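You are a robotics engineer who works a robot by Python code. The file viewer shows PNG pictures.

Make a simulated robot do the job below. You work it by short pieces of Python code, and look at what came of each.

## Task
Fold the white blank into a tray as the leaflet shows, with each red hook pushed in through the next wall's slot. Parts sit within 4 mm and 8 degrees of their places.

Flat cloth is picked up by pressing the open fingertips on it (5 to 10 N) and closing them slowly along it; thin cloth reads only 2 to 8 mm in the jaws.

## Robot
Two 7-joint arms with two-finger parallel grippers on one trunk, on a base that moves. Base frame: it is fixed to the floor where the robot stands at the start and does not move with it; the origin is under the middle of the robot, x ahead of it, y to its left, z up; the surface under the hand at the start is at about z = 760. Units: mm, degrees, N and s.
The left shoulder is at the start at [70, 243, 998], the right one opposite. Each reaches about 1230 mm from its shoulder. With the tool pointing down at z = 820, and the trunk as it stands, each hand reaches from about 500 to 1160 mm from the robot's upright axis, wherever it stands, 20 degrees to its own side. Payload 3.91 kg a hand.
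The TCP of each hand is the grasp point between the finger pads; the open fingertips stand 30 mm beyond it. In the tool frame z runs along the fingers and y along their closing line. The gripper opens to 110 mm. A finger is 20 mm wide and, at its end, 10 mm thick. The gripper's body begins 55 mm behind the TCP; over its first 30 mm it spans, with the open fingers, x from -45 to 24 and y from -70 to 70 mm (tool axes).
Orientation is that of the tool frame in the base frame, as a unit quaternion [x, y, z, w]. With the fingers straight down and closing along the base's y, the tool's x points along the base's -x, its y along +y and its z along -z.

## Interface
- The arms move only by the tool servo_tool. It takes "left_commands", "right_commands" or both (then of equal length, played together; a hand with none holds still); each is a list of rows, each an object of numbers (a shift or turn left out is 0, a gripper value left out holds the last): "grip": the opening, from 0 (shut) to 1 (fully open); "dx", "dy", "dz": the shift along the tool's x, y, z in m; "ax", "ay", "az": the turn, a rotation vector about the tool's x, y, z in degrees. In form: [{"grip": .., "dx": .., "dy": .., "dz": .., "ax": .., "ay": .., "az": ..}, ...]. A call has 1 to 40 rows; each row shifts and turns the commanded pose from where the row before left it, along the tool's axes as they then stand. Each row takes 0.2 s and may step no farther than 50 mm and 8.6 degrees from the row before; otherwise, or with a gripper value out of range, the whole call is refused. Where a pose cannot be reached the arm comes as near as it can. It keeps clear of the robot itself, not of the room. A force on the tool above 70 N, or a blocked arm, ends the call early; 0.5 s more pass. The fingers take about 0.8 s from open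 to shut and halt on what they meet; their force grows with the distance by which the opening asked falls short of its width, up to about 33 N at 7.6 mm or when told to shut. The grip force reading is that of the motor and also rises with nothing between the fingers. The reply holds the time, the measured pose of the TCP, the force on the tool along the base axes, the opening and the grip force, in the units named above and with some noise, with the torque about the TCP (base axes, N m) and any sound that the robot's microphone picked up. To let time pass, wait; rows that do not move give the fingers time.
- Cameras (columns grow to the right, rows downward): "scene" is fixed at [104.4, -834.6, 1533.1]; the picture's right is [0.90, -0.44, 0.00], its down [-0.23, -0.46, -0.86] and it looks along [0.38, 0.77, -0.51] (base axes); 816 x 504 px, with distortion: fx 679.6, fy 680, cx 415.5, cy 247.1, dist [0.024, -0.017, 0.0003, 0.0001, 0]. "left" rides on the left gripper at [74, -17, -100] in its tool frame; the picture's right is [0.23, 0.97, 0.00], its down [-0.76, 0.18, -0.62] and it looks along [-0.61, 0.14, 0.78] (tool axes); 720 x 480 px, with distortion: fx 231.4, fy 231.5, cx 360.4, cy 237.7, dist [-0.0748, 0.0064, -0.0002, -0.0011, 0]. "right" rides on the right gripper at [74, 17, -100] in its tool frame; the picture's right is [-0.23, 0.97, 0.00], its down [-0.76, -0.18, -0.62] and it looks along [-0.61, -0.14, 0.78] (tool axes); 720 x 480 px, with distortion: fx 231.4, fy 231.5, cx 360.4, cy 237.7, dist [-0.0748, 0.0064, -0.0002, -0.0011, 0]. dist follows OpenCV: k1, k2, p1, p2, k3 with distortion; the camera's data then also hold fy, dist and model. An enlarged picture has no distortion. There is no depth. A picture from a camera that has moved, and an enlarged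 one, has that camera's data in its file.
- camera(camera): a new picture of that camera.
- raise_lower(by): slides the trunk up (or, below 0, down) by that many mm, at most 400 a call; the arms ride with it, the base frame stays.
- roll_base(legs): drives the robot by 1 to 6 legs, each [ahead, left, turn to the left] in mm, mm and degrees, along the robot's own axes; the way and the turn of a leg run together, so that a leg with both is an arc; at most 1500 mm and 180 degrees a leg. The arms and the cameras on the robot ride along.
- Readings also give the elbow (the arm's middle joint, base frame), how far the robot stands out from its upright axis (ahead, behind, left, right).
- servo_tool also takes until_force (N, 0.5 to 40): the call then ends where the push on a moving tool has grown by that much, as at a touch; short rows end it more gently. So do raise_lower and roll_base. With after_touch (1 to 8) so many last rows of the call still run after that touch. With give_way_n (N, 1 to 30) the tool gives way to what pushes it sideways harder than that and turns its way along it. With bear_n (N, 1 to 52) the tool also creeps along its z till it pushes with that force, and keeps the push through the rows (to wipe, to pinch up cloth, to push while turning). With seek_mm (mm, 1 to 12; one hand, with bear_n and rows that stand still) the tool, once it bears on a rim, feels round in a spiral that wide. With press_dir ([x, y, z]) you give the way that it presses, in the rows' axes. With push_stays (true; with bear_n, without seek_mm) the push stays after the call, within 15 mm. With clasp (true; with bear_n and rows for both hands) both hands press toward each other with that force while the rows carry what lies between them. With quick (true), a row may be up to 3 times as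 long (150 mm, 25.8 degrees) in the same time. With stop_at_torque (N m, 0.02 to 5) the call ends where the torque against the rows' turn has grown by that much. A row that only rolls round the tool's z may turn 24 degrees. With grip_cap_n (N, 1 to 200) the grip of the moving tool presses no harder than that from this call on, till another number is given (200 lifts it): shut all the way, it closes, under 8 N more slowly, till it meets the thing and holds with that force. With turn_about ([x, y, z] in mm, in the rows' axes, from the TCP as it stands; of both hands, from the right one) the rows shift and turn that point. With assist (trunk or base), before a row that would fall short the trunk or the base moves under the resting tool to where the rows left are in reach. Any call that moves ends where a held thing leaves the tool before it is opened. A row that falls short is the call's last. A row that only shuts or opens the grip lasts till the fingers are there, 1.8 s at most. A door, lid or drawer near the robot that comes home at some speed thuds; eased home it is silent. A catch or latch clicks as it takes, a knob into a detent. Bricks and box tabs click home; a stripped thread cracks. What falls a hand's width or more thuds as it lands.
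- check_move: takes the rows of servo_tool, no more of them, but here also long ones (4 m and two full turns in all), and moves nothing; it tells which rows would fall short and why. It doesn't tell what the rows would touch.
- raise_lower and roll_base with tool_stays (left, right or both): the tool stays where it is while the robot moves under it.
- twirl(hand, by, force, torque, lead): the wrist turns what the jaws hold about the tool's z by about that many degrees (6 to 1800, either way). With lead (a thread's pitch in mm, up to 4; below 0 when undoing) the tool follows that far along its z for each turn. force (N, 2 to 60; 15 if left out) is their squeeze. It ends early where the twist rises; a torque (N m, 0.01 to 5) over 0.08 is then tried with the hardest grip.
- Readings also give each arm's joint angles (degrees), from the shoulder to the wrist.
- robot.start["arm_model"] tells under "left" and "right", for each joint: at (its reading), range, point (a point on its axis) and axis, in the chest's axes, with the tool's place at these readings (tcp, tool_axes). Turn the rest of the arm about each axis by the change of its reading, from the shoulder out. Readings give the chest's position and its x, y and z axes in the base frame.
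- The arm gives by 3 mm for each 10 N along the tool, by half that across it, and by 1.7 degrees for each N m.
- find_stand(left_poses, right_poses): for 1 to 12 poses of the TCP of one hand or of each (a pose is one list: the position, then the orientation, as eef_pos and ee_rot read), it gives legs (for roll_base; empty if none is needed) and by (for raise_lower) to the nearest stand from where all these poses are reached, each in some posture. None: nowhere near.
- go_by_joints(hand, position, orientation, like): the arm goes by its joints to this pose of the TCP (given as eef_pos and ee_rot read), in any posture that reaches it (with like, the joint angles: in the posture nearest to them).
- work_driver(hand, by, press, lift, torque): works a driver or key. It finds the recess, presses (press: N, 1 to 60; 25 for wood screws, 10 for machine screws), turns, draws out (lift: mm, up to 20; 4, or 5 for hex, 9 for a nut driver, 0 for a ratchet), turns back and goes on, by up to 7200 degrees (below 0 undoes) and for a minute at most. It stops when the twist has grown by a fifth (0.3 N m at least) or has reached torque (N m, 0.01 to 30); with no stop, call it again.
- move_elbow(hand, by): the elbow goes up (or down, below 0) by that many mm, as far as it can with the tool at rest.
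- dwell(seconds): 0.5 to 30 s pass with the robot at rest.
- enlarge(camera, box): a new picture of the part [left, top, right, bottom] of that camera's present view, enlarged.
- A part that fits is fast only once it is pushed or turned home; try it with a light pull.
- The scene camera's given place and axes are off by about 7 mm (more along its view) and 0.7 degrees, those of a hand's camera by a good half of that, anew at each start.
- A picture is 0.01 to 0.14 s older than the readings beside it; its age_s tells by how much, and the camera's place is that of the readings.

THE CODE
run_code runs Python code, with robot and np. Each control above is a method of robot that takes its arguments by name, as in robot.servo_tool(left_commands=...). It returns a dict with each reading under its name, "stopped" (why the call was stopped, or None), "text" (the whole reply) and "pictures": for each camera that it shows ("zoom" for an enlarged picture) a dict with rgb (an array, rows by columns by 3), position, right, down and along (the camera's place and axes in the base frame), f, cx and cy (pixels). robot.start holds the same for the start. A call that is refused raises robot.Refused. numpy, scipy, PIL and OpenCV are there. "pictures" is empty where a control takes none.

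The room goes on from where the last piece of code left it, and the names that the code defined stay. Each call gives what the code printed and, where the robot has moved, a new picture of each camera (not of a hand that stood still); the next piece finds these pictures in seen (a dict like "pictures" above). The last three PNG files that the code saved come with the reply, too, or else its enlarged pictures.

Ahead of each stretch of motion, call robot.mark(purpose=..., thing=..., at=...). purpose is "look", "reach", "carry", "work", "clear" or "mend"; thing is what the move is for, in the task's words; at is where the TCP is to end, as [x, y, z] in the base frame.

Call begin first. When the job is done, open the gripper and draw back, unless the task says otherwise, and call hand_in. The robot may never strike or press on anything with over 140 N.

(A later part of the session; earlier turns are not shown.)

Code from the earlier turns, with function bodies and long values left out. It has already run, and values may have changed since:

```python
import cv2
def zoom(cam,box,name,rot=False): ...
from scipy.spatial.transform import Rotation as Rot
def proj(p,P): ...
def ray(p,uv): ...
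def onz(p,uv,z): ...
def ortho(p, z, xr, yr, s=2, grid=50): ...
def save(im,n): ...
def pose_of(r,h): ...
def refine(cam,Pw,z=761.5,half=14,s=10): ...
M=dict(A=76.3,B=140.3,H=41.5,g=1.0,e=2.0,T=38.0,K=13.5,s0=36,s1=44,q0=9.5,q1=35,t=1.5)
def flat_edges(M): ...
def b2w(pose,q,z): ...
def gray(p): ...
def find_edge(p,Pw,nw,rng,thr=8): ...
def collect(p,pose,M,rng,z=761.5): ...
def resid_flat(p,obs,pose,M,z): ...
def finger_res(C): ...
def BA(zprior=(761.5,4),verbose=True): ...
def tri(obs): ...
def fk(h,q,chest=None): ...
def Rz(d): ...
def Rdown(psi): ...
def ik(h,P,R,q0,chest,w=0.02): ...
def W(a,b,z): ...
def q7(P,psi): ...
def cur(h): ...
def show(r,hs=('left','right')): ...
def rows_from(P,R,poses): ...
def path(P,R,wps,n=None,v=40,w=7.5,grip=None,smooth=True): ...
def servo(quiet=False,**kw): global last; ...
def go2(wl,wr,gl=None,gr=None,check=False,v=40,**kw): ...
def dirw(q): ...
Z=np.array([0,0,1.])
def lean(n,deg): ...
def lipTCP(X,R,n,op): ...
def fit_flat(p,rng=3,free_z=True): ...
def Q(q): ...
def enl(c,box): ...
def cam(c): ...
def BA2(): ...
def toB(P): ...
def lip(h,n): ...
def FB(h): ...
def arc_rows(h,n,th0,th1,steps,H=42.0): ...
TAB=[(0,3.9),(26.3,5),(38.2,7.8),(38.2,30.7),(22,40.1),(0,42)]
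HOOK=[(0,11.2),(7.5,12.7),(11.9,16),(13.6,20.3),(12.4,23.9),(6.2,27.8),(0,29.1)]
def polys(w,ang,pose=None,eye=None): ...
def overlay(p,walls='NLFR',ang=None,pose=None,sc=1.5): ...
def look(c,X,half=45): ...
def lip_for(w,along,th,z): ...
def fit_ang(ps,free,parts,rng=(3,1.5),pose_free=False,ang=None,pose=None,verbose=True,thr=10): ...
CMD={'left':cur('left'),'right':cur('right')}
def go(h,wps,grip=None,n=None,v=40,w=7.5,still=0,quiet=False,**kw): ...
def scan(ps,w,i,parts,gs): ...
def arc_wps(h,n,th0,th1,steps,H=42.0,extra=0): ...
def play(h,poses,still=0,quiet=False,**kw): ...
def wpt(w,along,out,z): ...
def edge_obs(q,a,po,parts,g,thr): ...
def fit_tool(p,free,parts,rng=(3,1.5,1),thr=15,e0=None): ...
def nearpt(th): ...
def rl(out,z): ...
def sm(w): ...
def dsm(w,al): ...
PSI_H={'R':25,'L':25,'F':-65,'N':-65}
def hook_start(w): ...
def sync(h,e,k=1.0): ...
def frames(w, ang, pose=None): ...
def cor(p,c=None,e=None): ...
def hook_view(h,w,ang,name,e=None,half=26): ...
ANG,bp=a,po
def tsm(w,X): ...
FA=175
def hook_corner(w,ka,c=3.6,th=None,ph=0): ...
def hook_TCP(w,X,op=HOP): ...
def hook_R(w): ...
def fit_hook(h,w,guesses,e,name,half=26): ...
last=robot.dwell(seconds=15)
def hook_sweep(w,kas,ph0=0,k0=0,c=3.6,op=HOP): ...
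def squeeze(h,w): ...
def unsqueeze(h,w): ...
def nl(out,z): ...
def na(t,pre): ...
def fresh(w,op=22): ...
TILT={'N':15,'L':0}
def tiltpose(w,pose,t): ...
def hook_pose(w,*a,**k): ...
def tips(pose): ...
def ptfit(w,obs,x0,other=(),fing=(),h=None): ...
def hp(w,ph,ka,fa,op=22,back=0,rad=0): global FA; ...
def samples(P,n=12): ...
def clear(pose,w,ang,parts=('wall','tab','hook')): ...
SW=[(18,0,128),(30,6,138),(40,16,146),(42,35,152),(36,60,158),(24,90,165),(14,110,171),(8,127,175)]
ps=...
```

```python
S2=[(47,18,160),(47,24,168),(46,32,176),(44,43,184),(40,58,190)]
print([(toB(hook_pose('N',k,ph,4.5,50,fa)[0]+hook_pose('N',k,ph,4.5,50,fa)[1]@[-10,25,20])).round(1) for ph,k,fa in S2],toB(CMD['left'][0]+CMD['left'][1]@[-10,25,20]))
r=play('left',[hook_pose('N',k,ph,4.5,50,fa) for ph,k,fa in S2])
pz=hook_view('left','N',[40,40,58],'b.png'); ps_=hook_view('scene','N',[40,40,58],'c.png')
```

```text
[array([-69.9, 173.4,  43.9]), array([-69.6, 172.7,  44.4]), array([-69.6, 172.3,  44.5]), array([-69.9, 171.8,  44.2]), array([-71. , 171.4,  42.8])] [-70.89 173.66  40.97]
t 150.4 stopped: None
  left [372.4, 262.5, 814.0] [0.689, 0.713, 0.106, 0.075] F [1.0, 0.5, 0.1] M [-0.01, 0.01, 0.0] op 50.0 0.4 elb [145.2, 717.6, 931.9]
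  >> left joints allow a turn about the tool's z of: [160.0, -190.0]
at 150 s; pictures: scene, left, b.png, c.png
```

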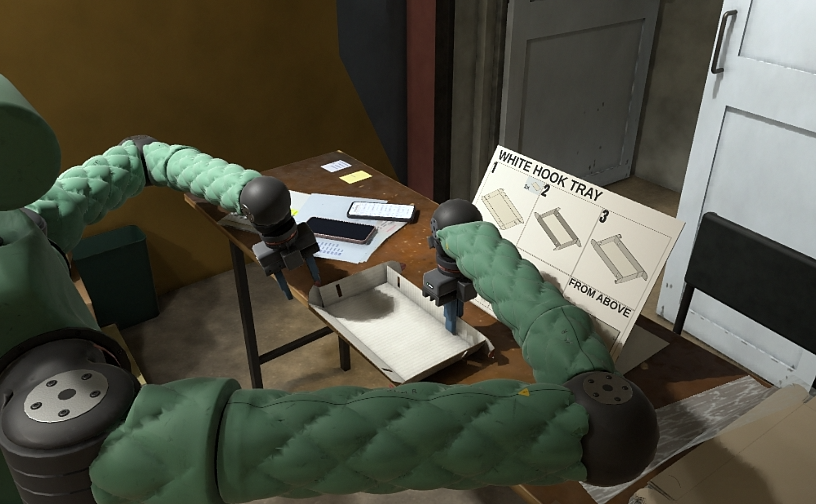

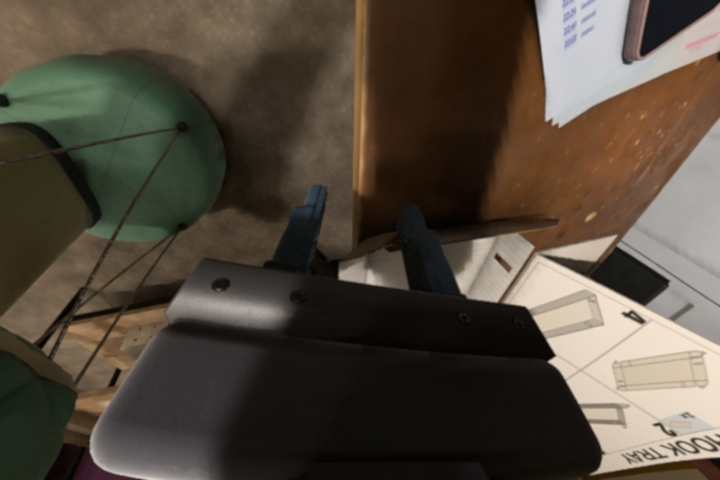

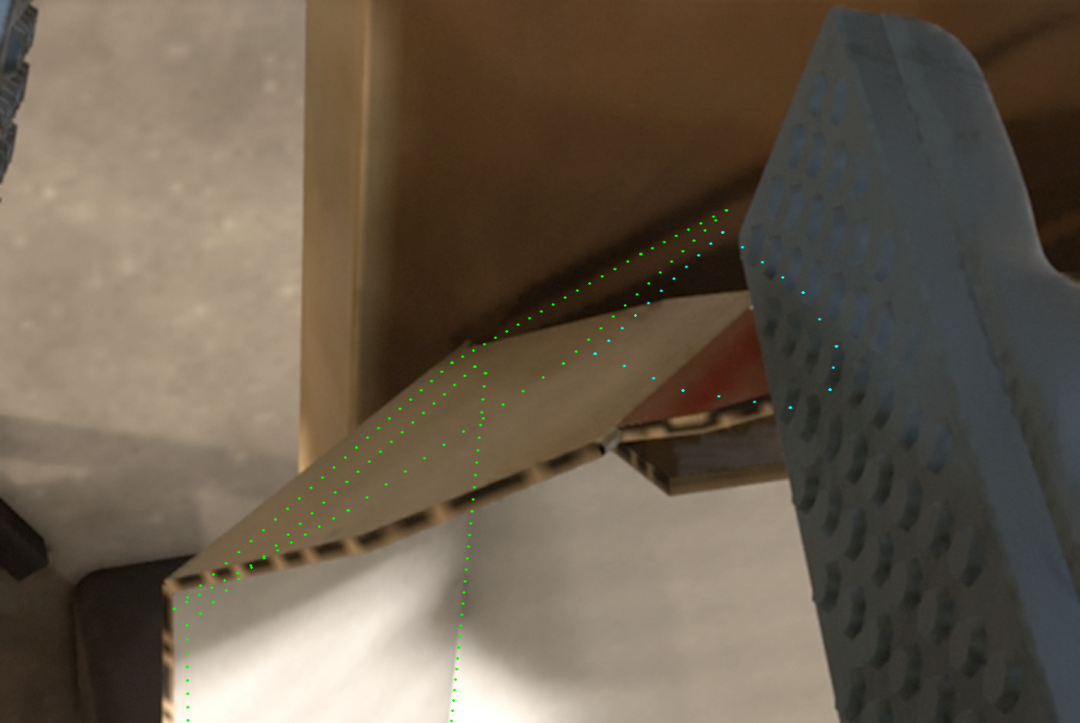

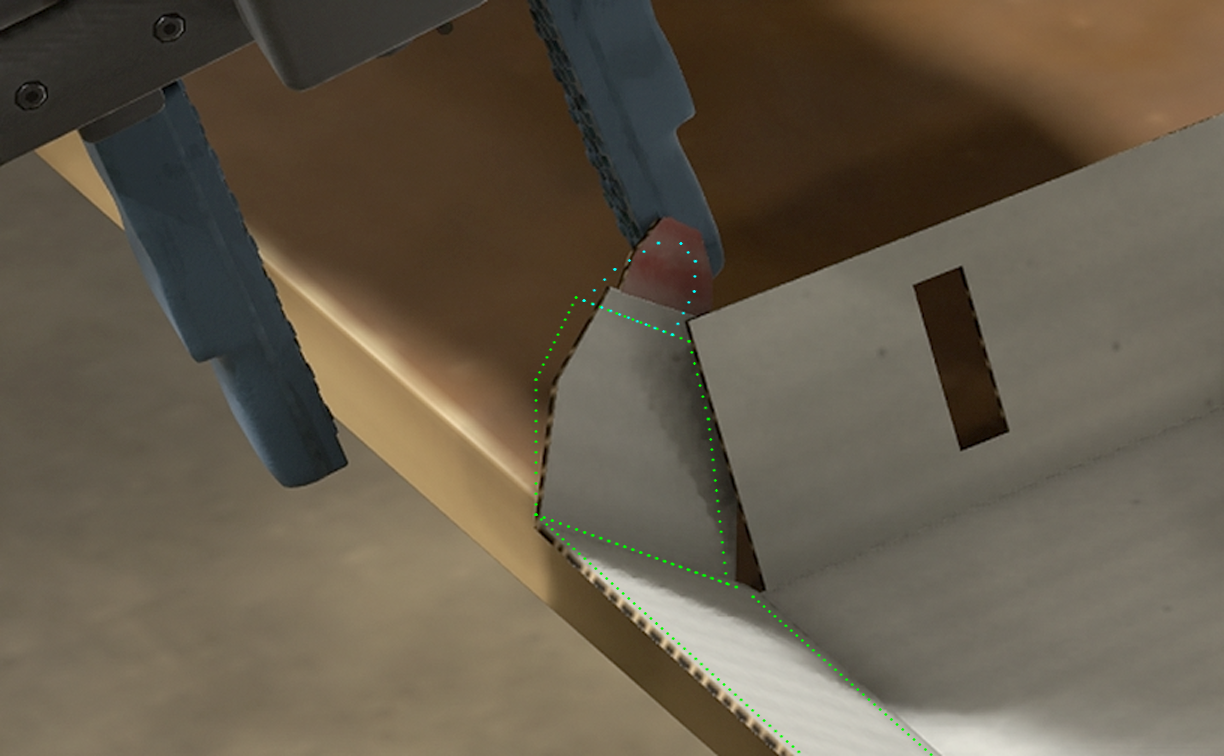

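```python
def pp(w,ph,ka,fa,op=50,gap=0,c=7,depth=12,th=None):
    # hook tip on the pad face, c mm from the pad's leading edge
    global FA
    Lh,u,fw,ft,(O3,d3,m3)=frames(w,[(ANG[w][0] if th is None else th)+TILT[w],ph,ka])
    X=O3+u*20.3+d3*M['K']+dsm(w,fa)*c-dsm(w,fa+90)*(gap+0.4)-Z*(depth-10)
    FA=fa; out=(hook_TCP(w,X,op),hook_R(w),op); FA=175
    return tiltpose(w,out,TILT[w])
def dens(h,poses,v=45,w=8.4):
    out=[]; P,R=CMD[h]
    for p in poses:
        n=int(np.ceil(max(1e-6,np.linalg.norm(p[0]-P)/v,np.degrees(Rot.from_matrix(R.T@p[1]).magnitude())/w)))
        out+=path(P,R,[p[:2]],n=n,grip=p[2] if len(p)>2 else None,smooth=False); P,R=p[:2]
    return out
for ph,ka,fa in [(26,10,134),(26,40,138),(20,75,146),(12,110,158),(6,140,170)]: print(clear(pp('N',ph,ka,fa,56),'N',[40,ph,ka]))
r=play('left',dens('left',[hp('N',36,12,160,op=56,back=2,rad=5),pp('N',25,10,136,56,gap=6,c=3)]))
ANG['N']=[39,25,10]
pz=hook_view('left','N',ANG['N'],'b.png'); ps_=hook_view('scene','N',ANG['N'],'c.png')
```

```text
{'+wall': 46.1, '+tab': 7.8, '+hook': -0.6, '-wall': 0.4, '-tab': 0.2, '-hook': 38.8}
{'+wall': 43.8, '+tab': 7.8, '+hook': -0.8, '-wall': -0.7, '-tab': 0.6, '-hook': 39.8}
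{'+wall': 37.6, '+tab': 5.8, '+hook': -1.4, '-wall': 6.4, '-tab': 6.6, '-hook': 42.1}
{'+wall': 28.6, '+tab': 3.0, '+hook': -1.9, '-wall': 19.0, '-tab': 19.0, '-hook': 44.1}
{'+wall': 20.9, '+tab': 0.2, '+hook': -2.8, '-wall': 31.4, '-tab': 30.7, '-hook': 45.7}
t 152.1 stopped: None
  left [373.3, 255.0, 803.7] [0.291, 0.948, 0.061, 0.112] F [-0.1, -0.6, -0.1] M [-0.02, 0.01, -0.01] op 56.0 0.0 elb [155.6, 705.7, 899.6]
  >> left joints allow a turn about the tool's z of: [210.0, -140.0]
at 152 s; pictures: scene, left, b.png, c.png
```

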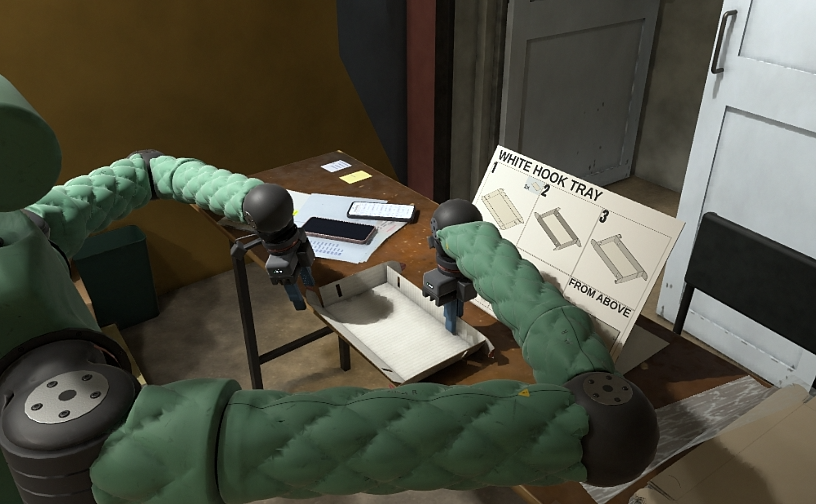

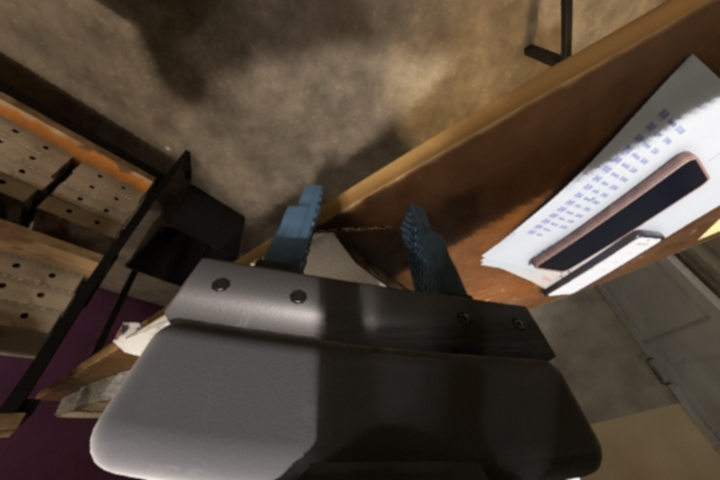

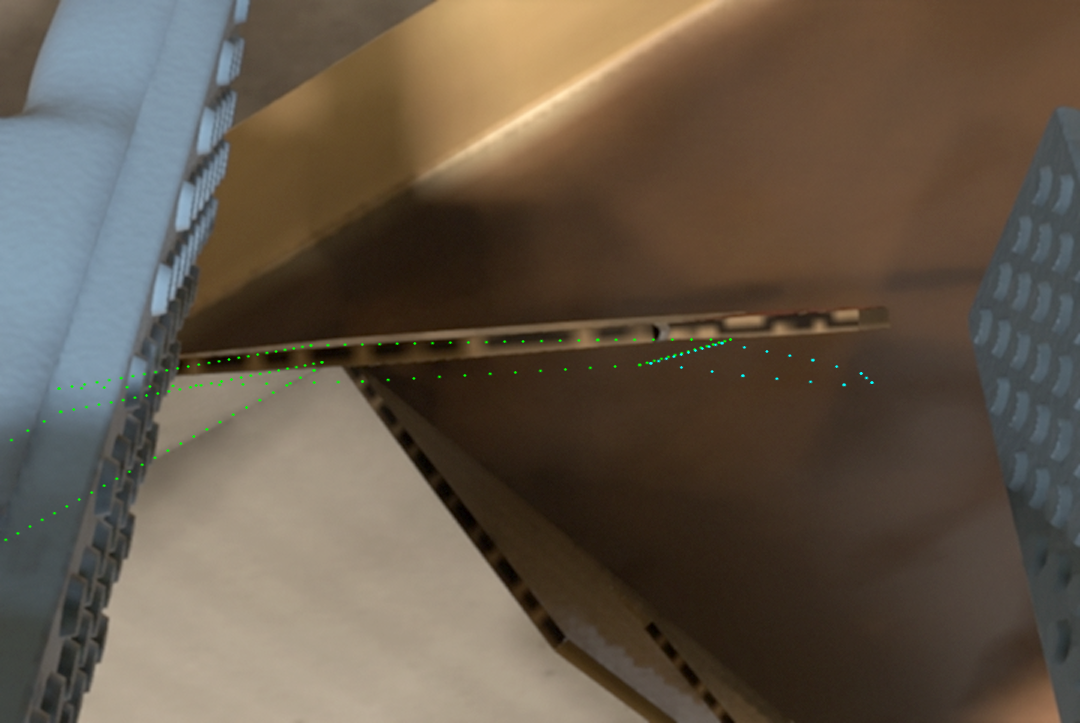

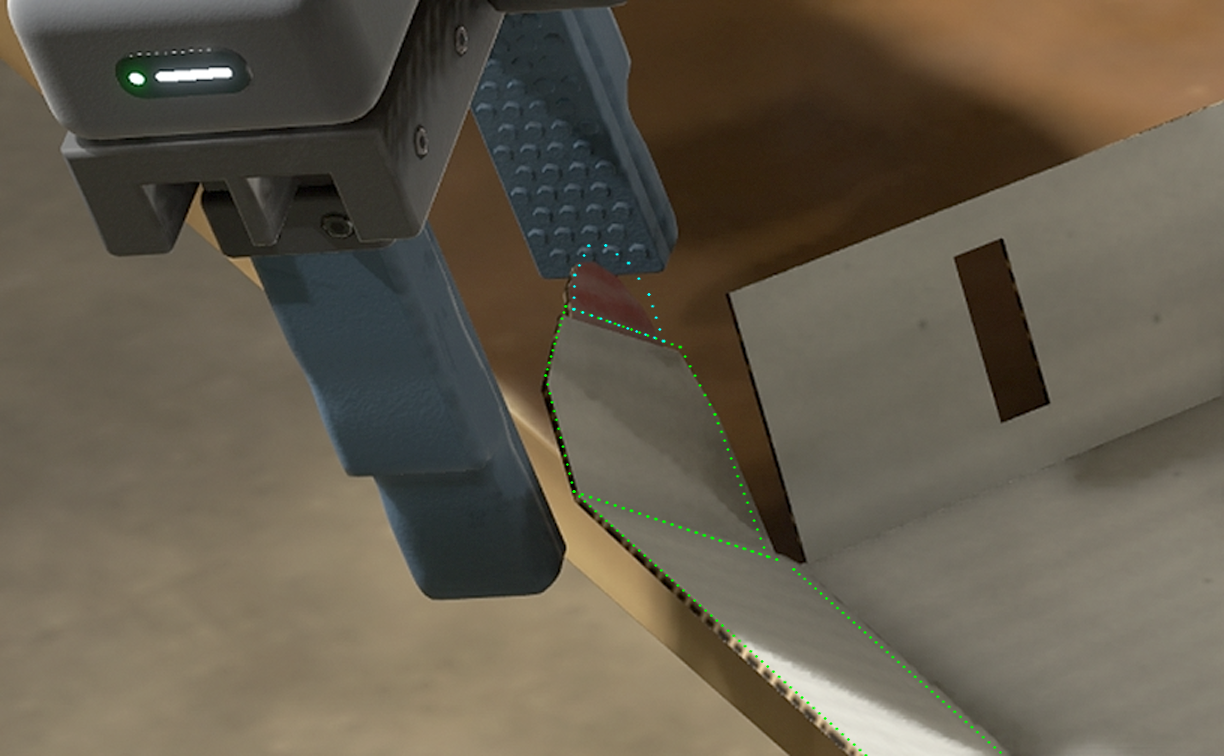

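```python
ps=enl('scene',[275,250,515,415]); save(ps['rgb'],'s.png')
pl=cam('left'); save(cv2.resize(pl['rgb'],None,fx=1.5,fy=1.5,interpolation=cv2.INTER_CUBIC),'l.png')
pr=cam('right'); save(cv2.resize(pr['rgb'],None,fx=1.5,fy=1.5,interpolation=cv2.INTER_CUBIC),'r.png')
```

```text
at 152 s; pictures: s.png, l.png, r.png
```

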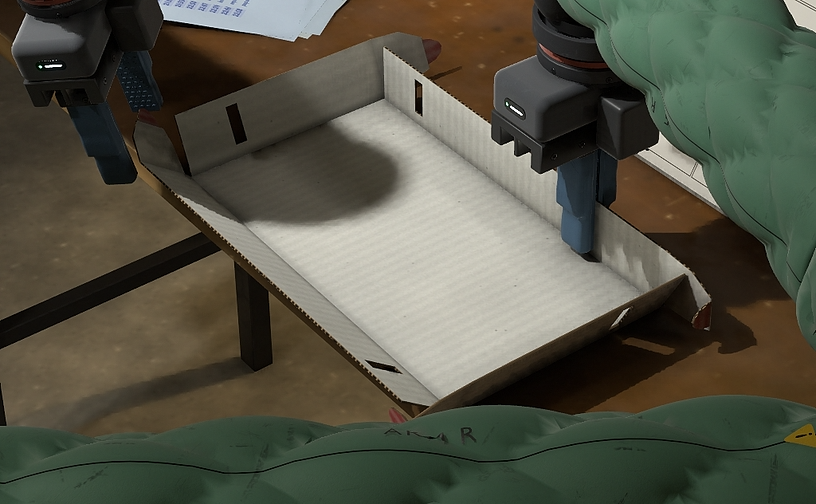

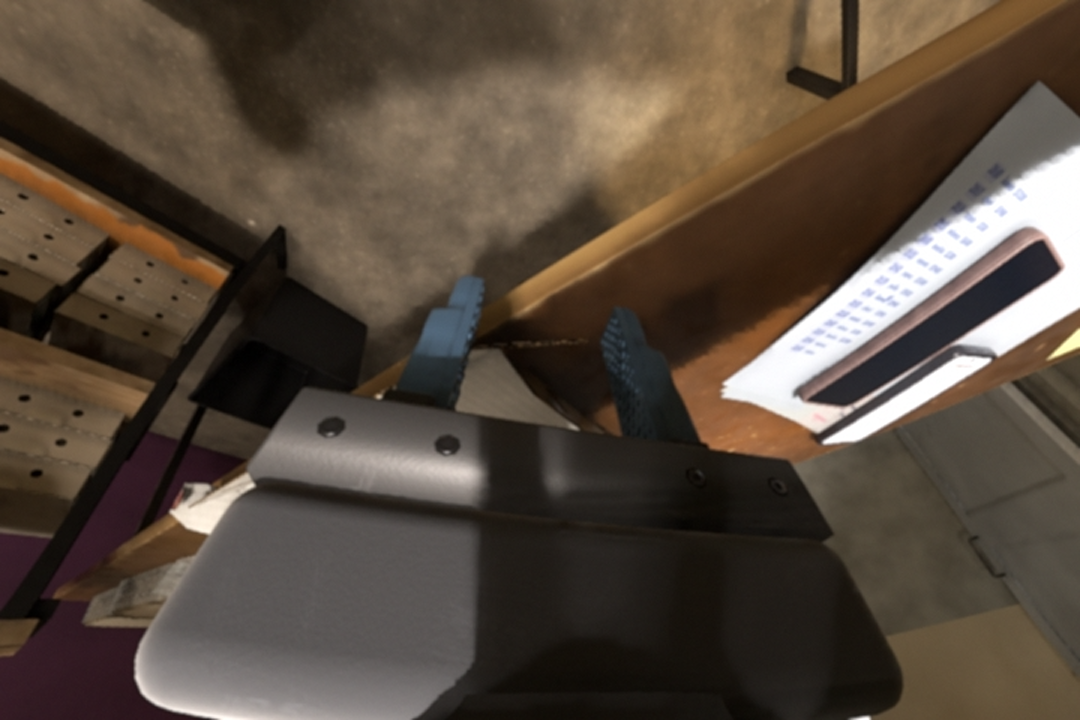

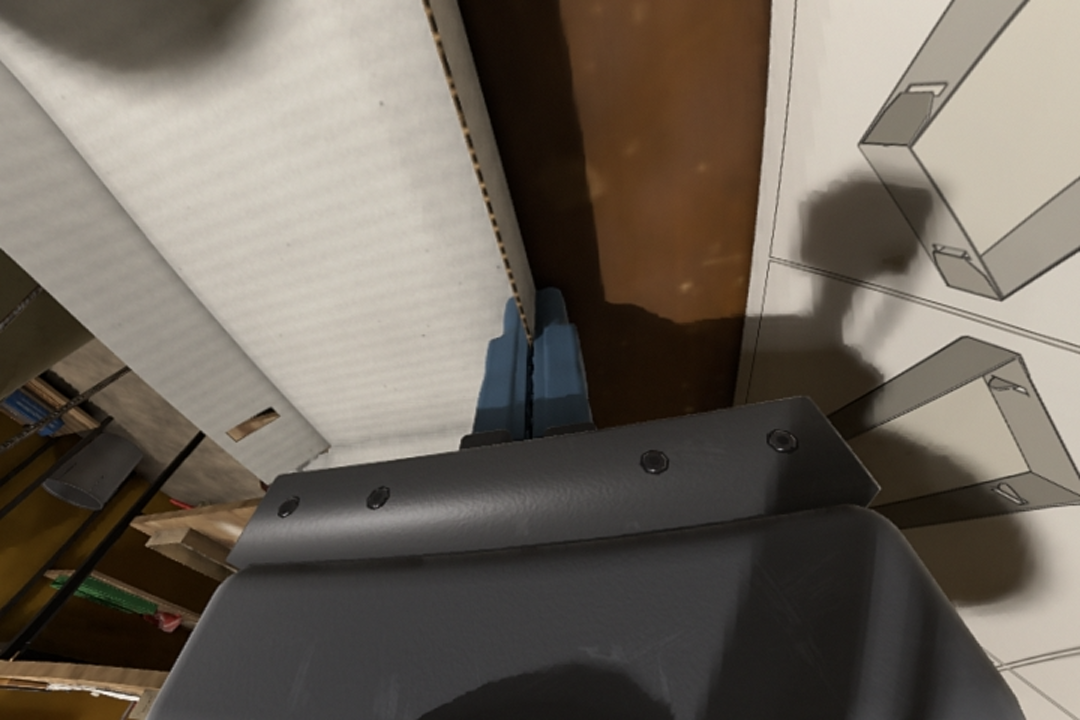

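```python
print(TAB,HOOK,PSI_H)
print({k:v for k,v in last.items() if 'joint' in k}); print([j['range'] for j in robot.start['arm_model']['left']['joints']] if 'joints' in robot.start['arm_model']['left'] else robot.start['arm_model']['left'])
ANG['N']=[39,22.5,1]
def clampP(w,th,ph,ka,op,d=3.0,h0=11,sx=1,ds=0,dm=0):
    Lh,u,fw,ft,(O3,d3,m3)=frames(w,[th,ph,ka])
    z=-u; x=sx*d3; y=np.cross(z,x)
    return (O3+d3*(d+10)+u*(h0+30)+fw[1]*ds+fw[2]*dm,np.stack([x,y,z],1),op)
p0=(CMD['left'][0],CMD['left'][1],56)
p1=clampP('N',75,4,0,36)
print(p0[0],p1[0],toB(p1[0]))
for f,(P,R,_) in zip(np.linspace(0,1,8)[1:],path(p0[0],p0[1],[p1[:2]],n=7,smooth=False)):
    po=(P,R,56+(36-56)*f); print(round(f,2),clear(po,'N',ANG['N']),tips(po)[:,2].min().round(1),clear(po,'L',ANG['L'],('wall',)))
for ka in (0,30,60,90,100):
    po=clampP('N',75,4,ka,1.6); print(ka,clear(po,'N',[75,4,ka]),clear(po,'L',ANG['L'],('wall',)),tips(po)[:,2].min().round(1))
poses=[p1]+[clampP('N',75,4,ka,0) for ka in (0,30,60,80,90,100)]
print(robot.check_move(left_commands=rows_from(p0[0],p0[1],poses))['text'])
```

```text
[(0, 3.9), (26.3, 5), (38.2, 7.8), (38.2, 30.7), (22, 40.1), (0, 42)] [(0, 11.2), (7.5, 12.7), (11.9, 16), (13.6, 20.3), (12.4, 23.9), (6.2, 27.8), (0, 29.1)] {'R': 25, 'L': 25, 'F': -65, 'N': -65}
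{'left_joint angles': [71.2, 52.1, -71.4, 141.1, 70.1, -99.8, 38.1], 'right_joint angles': [90.3, 38.8, -91.5, 110.6, -90.5, 88.3, -18.3], "left joints allow a turn about the tool's z of": [210.0, -140.0]}
{'at': [88.72, 73.22, -58.96, 120.99, 105.73, -115.23, 51.17], 'range': [[-66.0, 170.0], [-23.0, 147.0], [-147.0, 147.0], [2.0, 144.0], [-164.0, 164.0], [-115.0, 115.0], [-172.0, 172.0]], 'point': [[62.1, 154.4, 1.5], [62.1, 241.0, 1.6], [108.9, 396.4, 1.1], [248.9, 749.6, 18.8], [363.6, 662.6, 97.5], [554.0, 423.1, 244.4], [554.8, 423.2, 189.4]], 'axis': [[0.0, -1.0, -0.0015], [0.0144, -0.0015, 0.9999], [-0.2887, -0.9574, 0.0028], [0.4812, -0.1476, -0.8641], [-0.561, 0.7056, -0.4329], [-0.7788, -0.6271, -0.0129], [-0.0147, -0.0023, 0.9999]], 'slides': [False, False, False, False, False, False, False], 'tcp': [556.8, 423.5, 54.4], 'tool_axes': [[-0.9999, 0.0, -0.0147], [-0.0001, 1.0, 0.0023], [0.0147, 0.0023, -0.9999]]}
[372.72 252.42 804.6 ] [386.22 270.55 801.92] [-83.65 192.81  41.92]
0.14 {'+wall': 51.5, '+tab': 14.1, '+hook': 7.8, '-wall': 11.0, '-tab': 4.8, '-hook': 28.0} 6.1 {'+wall': 30.4, '-wall': 31.3}
0.29 {'+wall': 50.3, '+tab': 14.0, '+hook': 9.1, '-wall': 15.7, '-tab': 5.9, '-hook': 24.1} 5.7 {'+wall': 28.5, '-wall': 32.3}
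0.43 {'+wall': 49.1, '+tab': 14.0, '+hook': 10.5, '-wall': 20.7, '-tab': 6.7, '-hook': 20.4} 5.4 {'+wall': 26.9, '-wall': 33.6}
0.57 {'+wall': 47.9, '+tab': 14.0, '+hook': 11.7, '-wall': 26.0, '-tab': 8.1, '-hook': 17.1} 5.3 {'+wall': 25.5, '-wall': 34.8}
0.71 {'+wall': 47.0, '+tab': 13.9, '+hook': 12.8, '-wall': 31.4, '-tab': 9.3, '-hook': 14.1} 5.4 {'+wall': 24.5, '-wall': 35.6}
0.86 {'+wall': 46.2, '+tab': 13.7, '+hook': 13.3, '-wall': 36.9, '-tab': 10.1, '-hook': 11.9} 5.6 {'+wall': 24.0, '-wall': 36.3}
1.0 {'+wall': 45.7, '+tab': 13.3, '+hook': 13.2, '-wall': 41.6, '-tab': 10.5, '-hook': 11.2} 5.5 {'+wall': 23.2, '-wall': 37.3}
0 {'+wall': 40.5, '+tab': 2.3, '+hook': -0.0, '-wall': 40.5, '-tab': 2.3, '-hook': -0.0} {'+wall': 24.4, '-wall': 26.9} 10.0
30 {'+wall': 36.0, '+tab': 2.7, '+hook': -0.0, '-wall': 40.9, '-tab': 2.7, '-hook': -0.0} {'+wall': 19.0, '-wall': 26.6} 10.9
60 {'+wall': 28.7, '+tab': 2.9, '+hook': -0.0, '-wall': 40.4, '-tab': 3.1, '-hook': -0.0} {'+wall': 14.4, '-wall': 25.6} 12.3
90 {'+wall': 23.8, '+tab': 3.0, '+hook': -0.0, '-wall': 39.2, '-tab': 3.3, '-hook': -0.0} {'+wall': 10.5, '-wall': 22.1} 13.5
100 {'+wall': 23.0, '+tab': 1.2, '+hook': -0.0, '-wall': 38.6, '-tab': 3.4, '-hook': -0.0} {'+wall': 6.8, '-wall': 18.1} 13.0
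every row is in reach
at 152 s; pictures: scene
```

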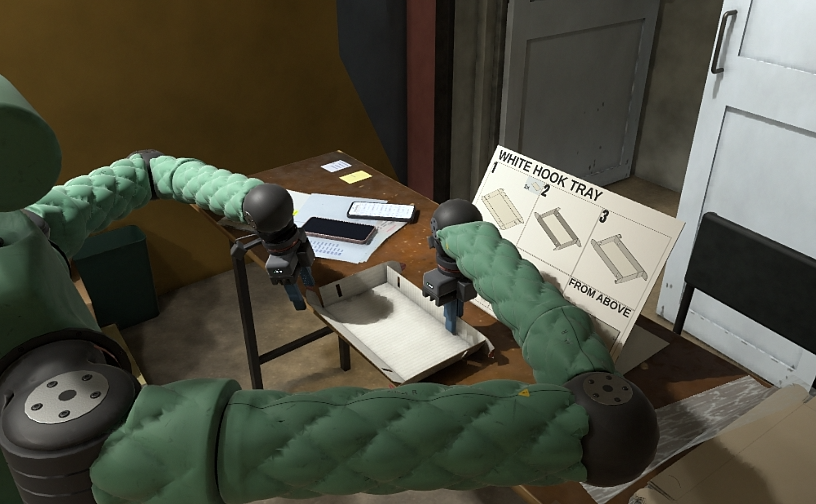

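```python
p1=clampP('N',75,4,0,30,h0=10)
robot.mark(purpose='reach',thing='red hook of the near wall',at=[float(x) for x in p1[0]])
r=go('left',[p1[:2]],grip=None,n=7,quiet=True) if False else None
ps=path(*CMD['left'],[p1[:2]],n=7)
ps=[(P,R,op) for (P,R,_),op in zip(ps,np.linspace(56,30,8)[1:])]
r=play('left',ps)
pz=hook_view('left','N',ANG['N'],'h.png',half=34)
pz2=look('scene',frames('N',ANG['N'])[4][0],45); save(overlay(pz2,walls='NL'),'s.png')
```

```text
t 153.9 stopped: None
  left [386.2, 271.9, 798.6] [0.651, 0.748, 0.101, 0.079] F [0.2, 0.8, -0.1] M [-0.01, -0.01, 0.03] op 29.7 0.0 elb [141.0, 718.2, 925.0]
  >> left joints allow a turn about the tool's z of: [160.0, -190.0]
at 154 s; pictures: scene, left, h.png, s.png
```

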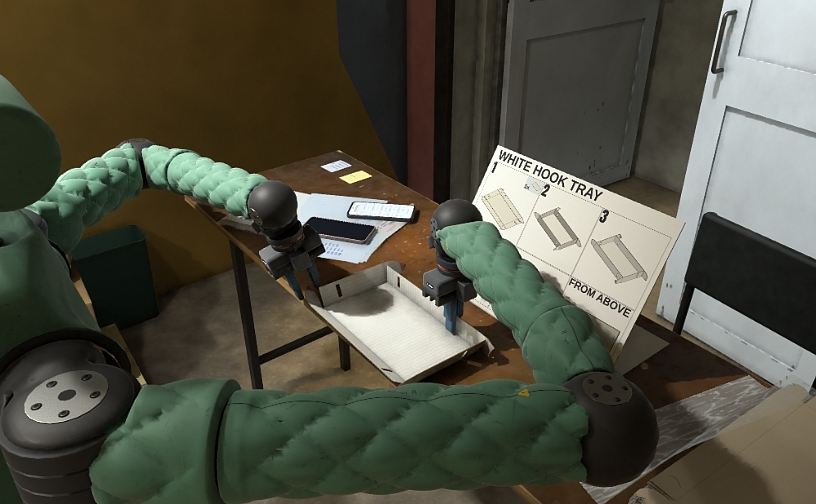

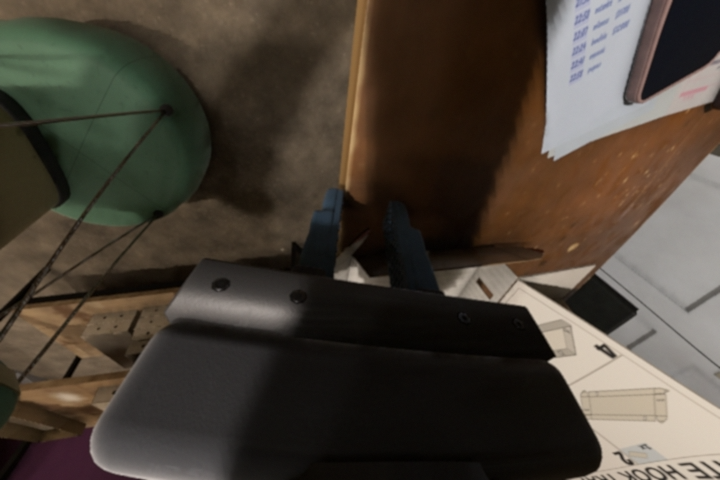

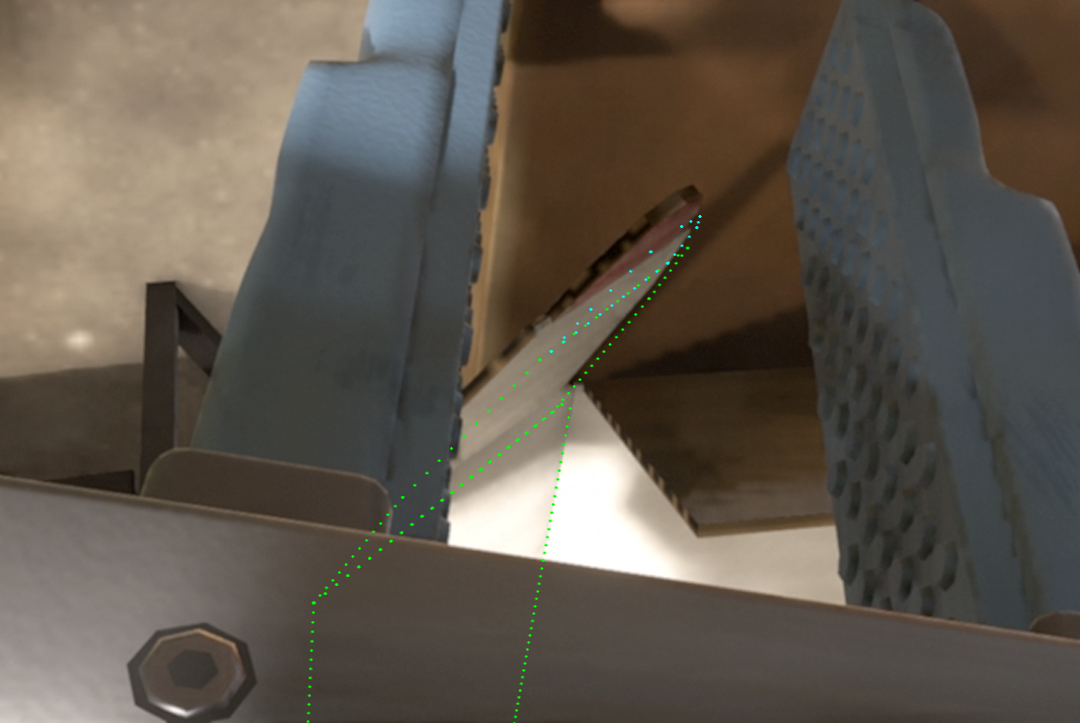

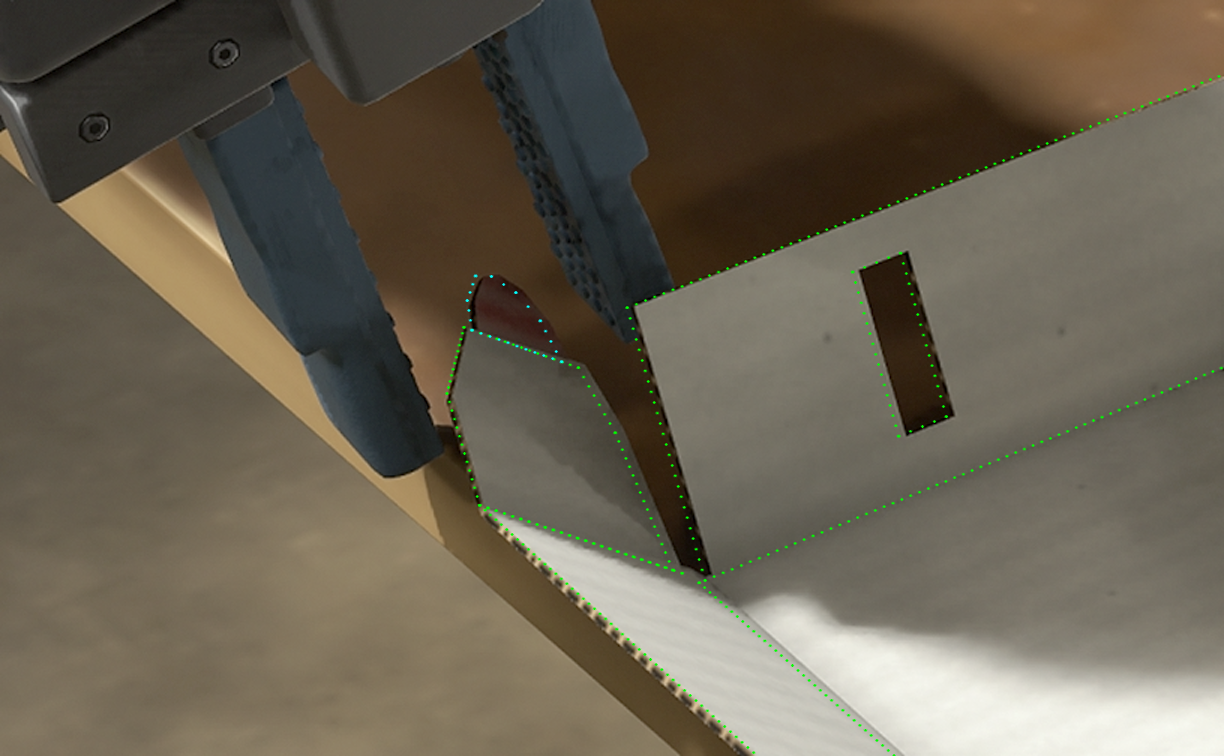

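```python
def hookX(w,ang,d=5):
    Lh,u,fw,ft,(O3,d3,m3)=frames(w,ang); return O3+d3*d+u*20.3
Xf=hookX('N',[75,4,0]); poses=[]
for f,op in ((0,20),(0,13),(0.3,9),(0.65,5),(1,0)):
    a=np.array([39,22.5,0])*(1-f)+np.array([75,4,0])*f
    poses.append((p1[0]+hookX('N',a)-Xf,p1[1],op)); print((hookX('N',a)-Xf)@p1[1])
poses=[(poses[0][0],p1[1],20),(poses[1][0],p1[1],13),(poses[1][0],p1[1],13),(poses[2][0],p1[1],0),(poses[3][0],p1[1],0),(poses[4][0],p1[1],0)]
robot.mark(purpose='work',thing='red hook of the near wall',at=[float(x) for x in p1[0]])
r=play('left',poses,still=2,grip_cap_n=25)
pz=hook_view('left','N',[75,4,0],'h.png',half=34)
pz2=look('scene',frames('N',ANG['N'])[4][0],45); save(overlay(pz2,walls='NL',ang={**ANG,'N':[75,4,0]}),'s.png')
```

```text
[-3.02 -1.16 -5.41]
[-3.02 -1.16 -5.41]
[-1.6  -0.04 -3.1 ]
[-0.51  0.29 -1.05]
[0. 0. 0.]
t 155.8 stopped: None
  left [385.8, 271.8, 798.5] [0.652, 0.748, 0.101, 0.08] F [0.3, -0.14, 0.07] M [-0.05, -0.08, -0.03] op 0.1 33.2 elb [139.0, 719.0, 923.6]
  >> left joints allow a turn about the tool's z of: [160.0, -190.0]
at 156 s; pictures: scene, left, h.png, s.png
```

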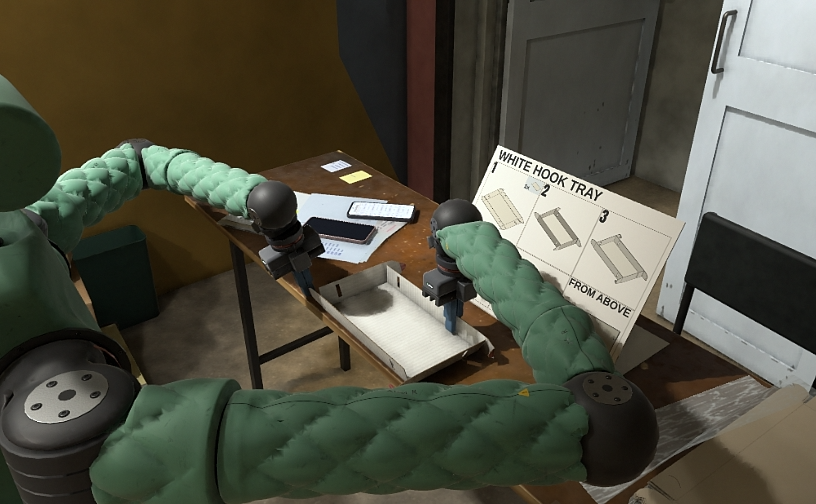

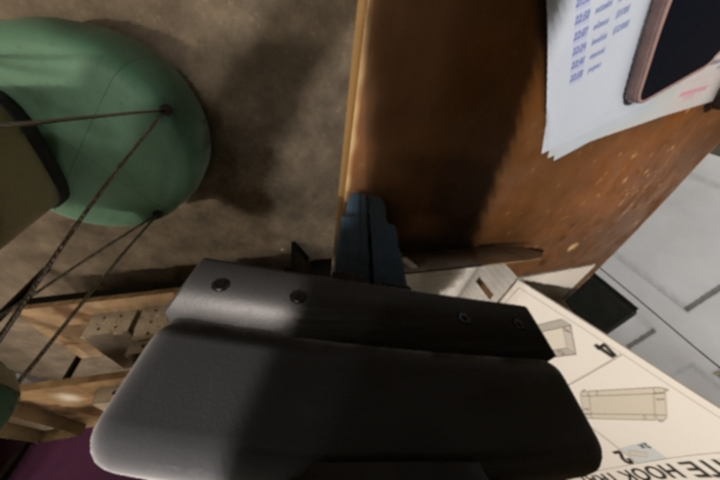

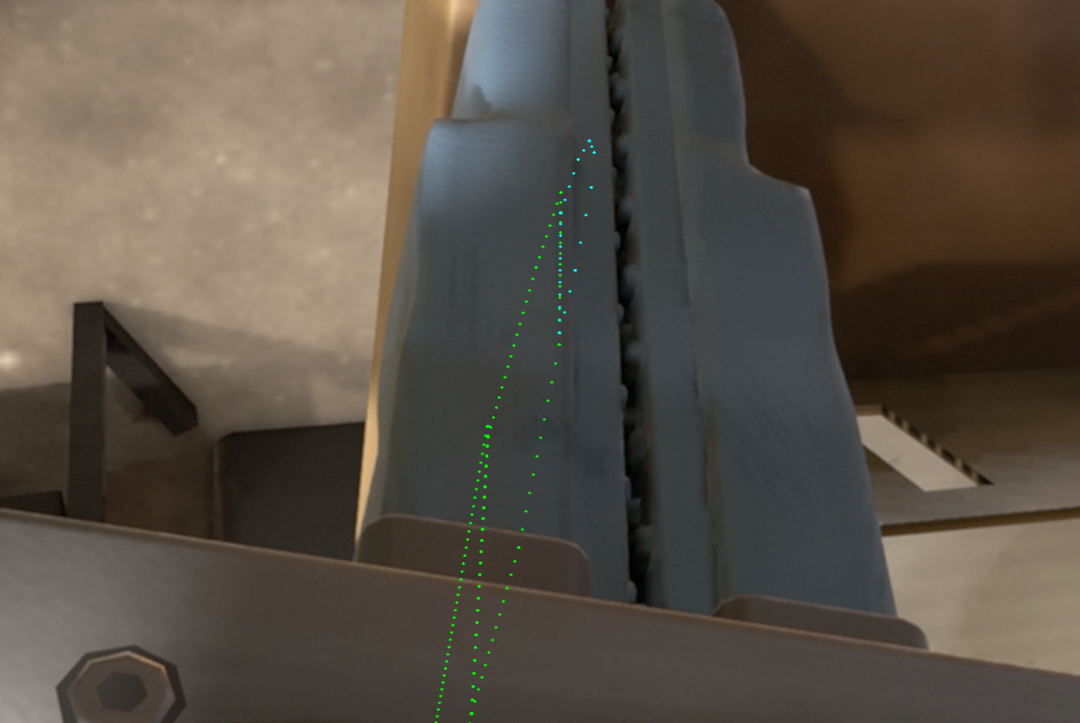

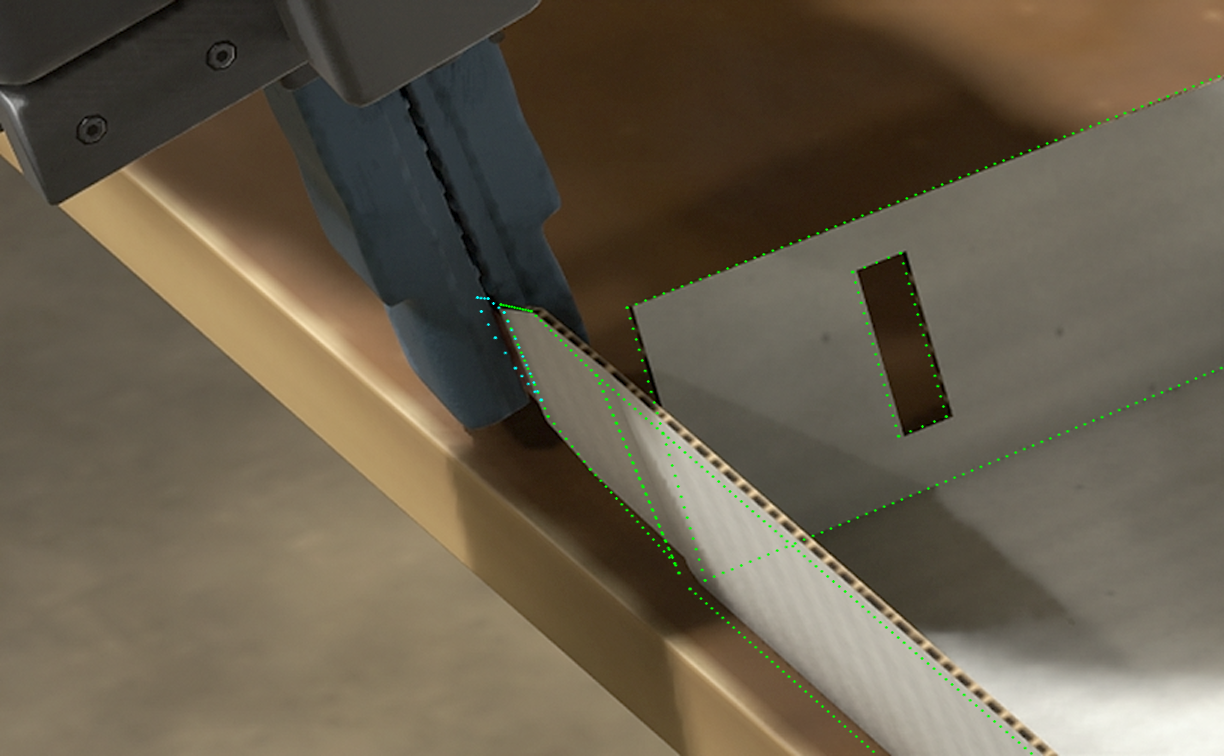

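```python
poses=[clampP('N',75,4+2*min(1,ka/30),ka,0,h0=10) for ka in [4,12,20,28,36,44,52,60,68,76,84,90]]
robot.mark(purpose='work',thing='red hook of the near wall',at=[float(x) for x in poses[-1][0]])
r=play('left',[p[:2] for p in poses],still=2,until_force=14)
A_=[75,6,90]
pz=hook_view('left','N',A_,'h.png',half=40)
pz2=look('scene',frames('N',ANG['N'])[4][0],45); save(overlay(pz2,walls='NL',ang={**ANG,'N':A_}),'s.png')
```

```text
t 158.8 stopped: None
  left [401.4, 261.2, 802.4] [0.99, 0.053, 0.128, -0.019] F [0.25, -1.29, -0.15] M [-0.02, -0.08, 0.0] op 0.1 32.8 elb [159.1, 711.7, 961.6]
  >> left joints allow a turn about the tool's z of: [70.0, -280.0]
at 159 s; pictures: scene, left, h.png, s.png
```

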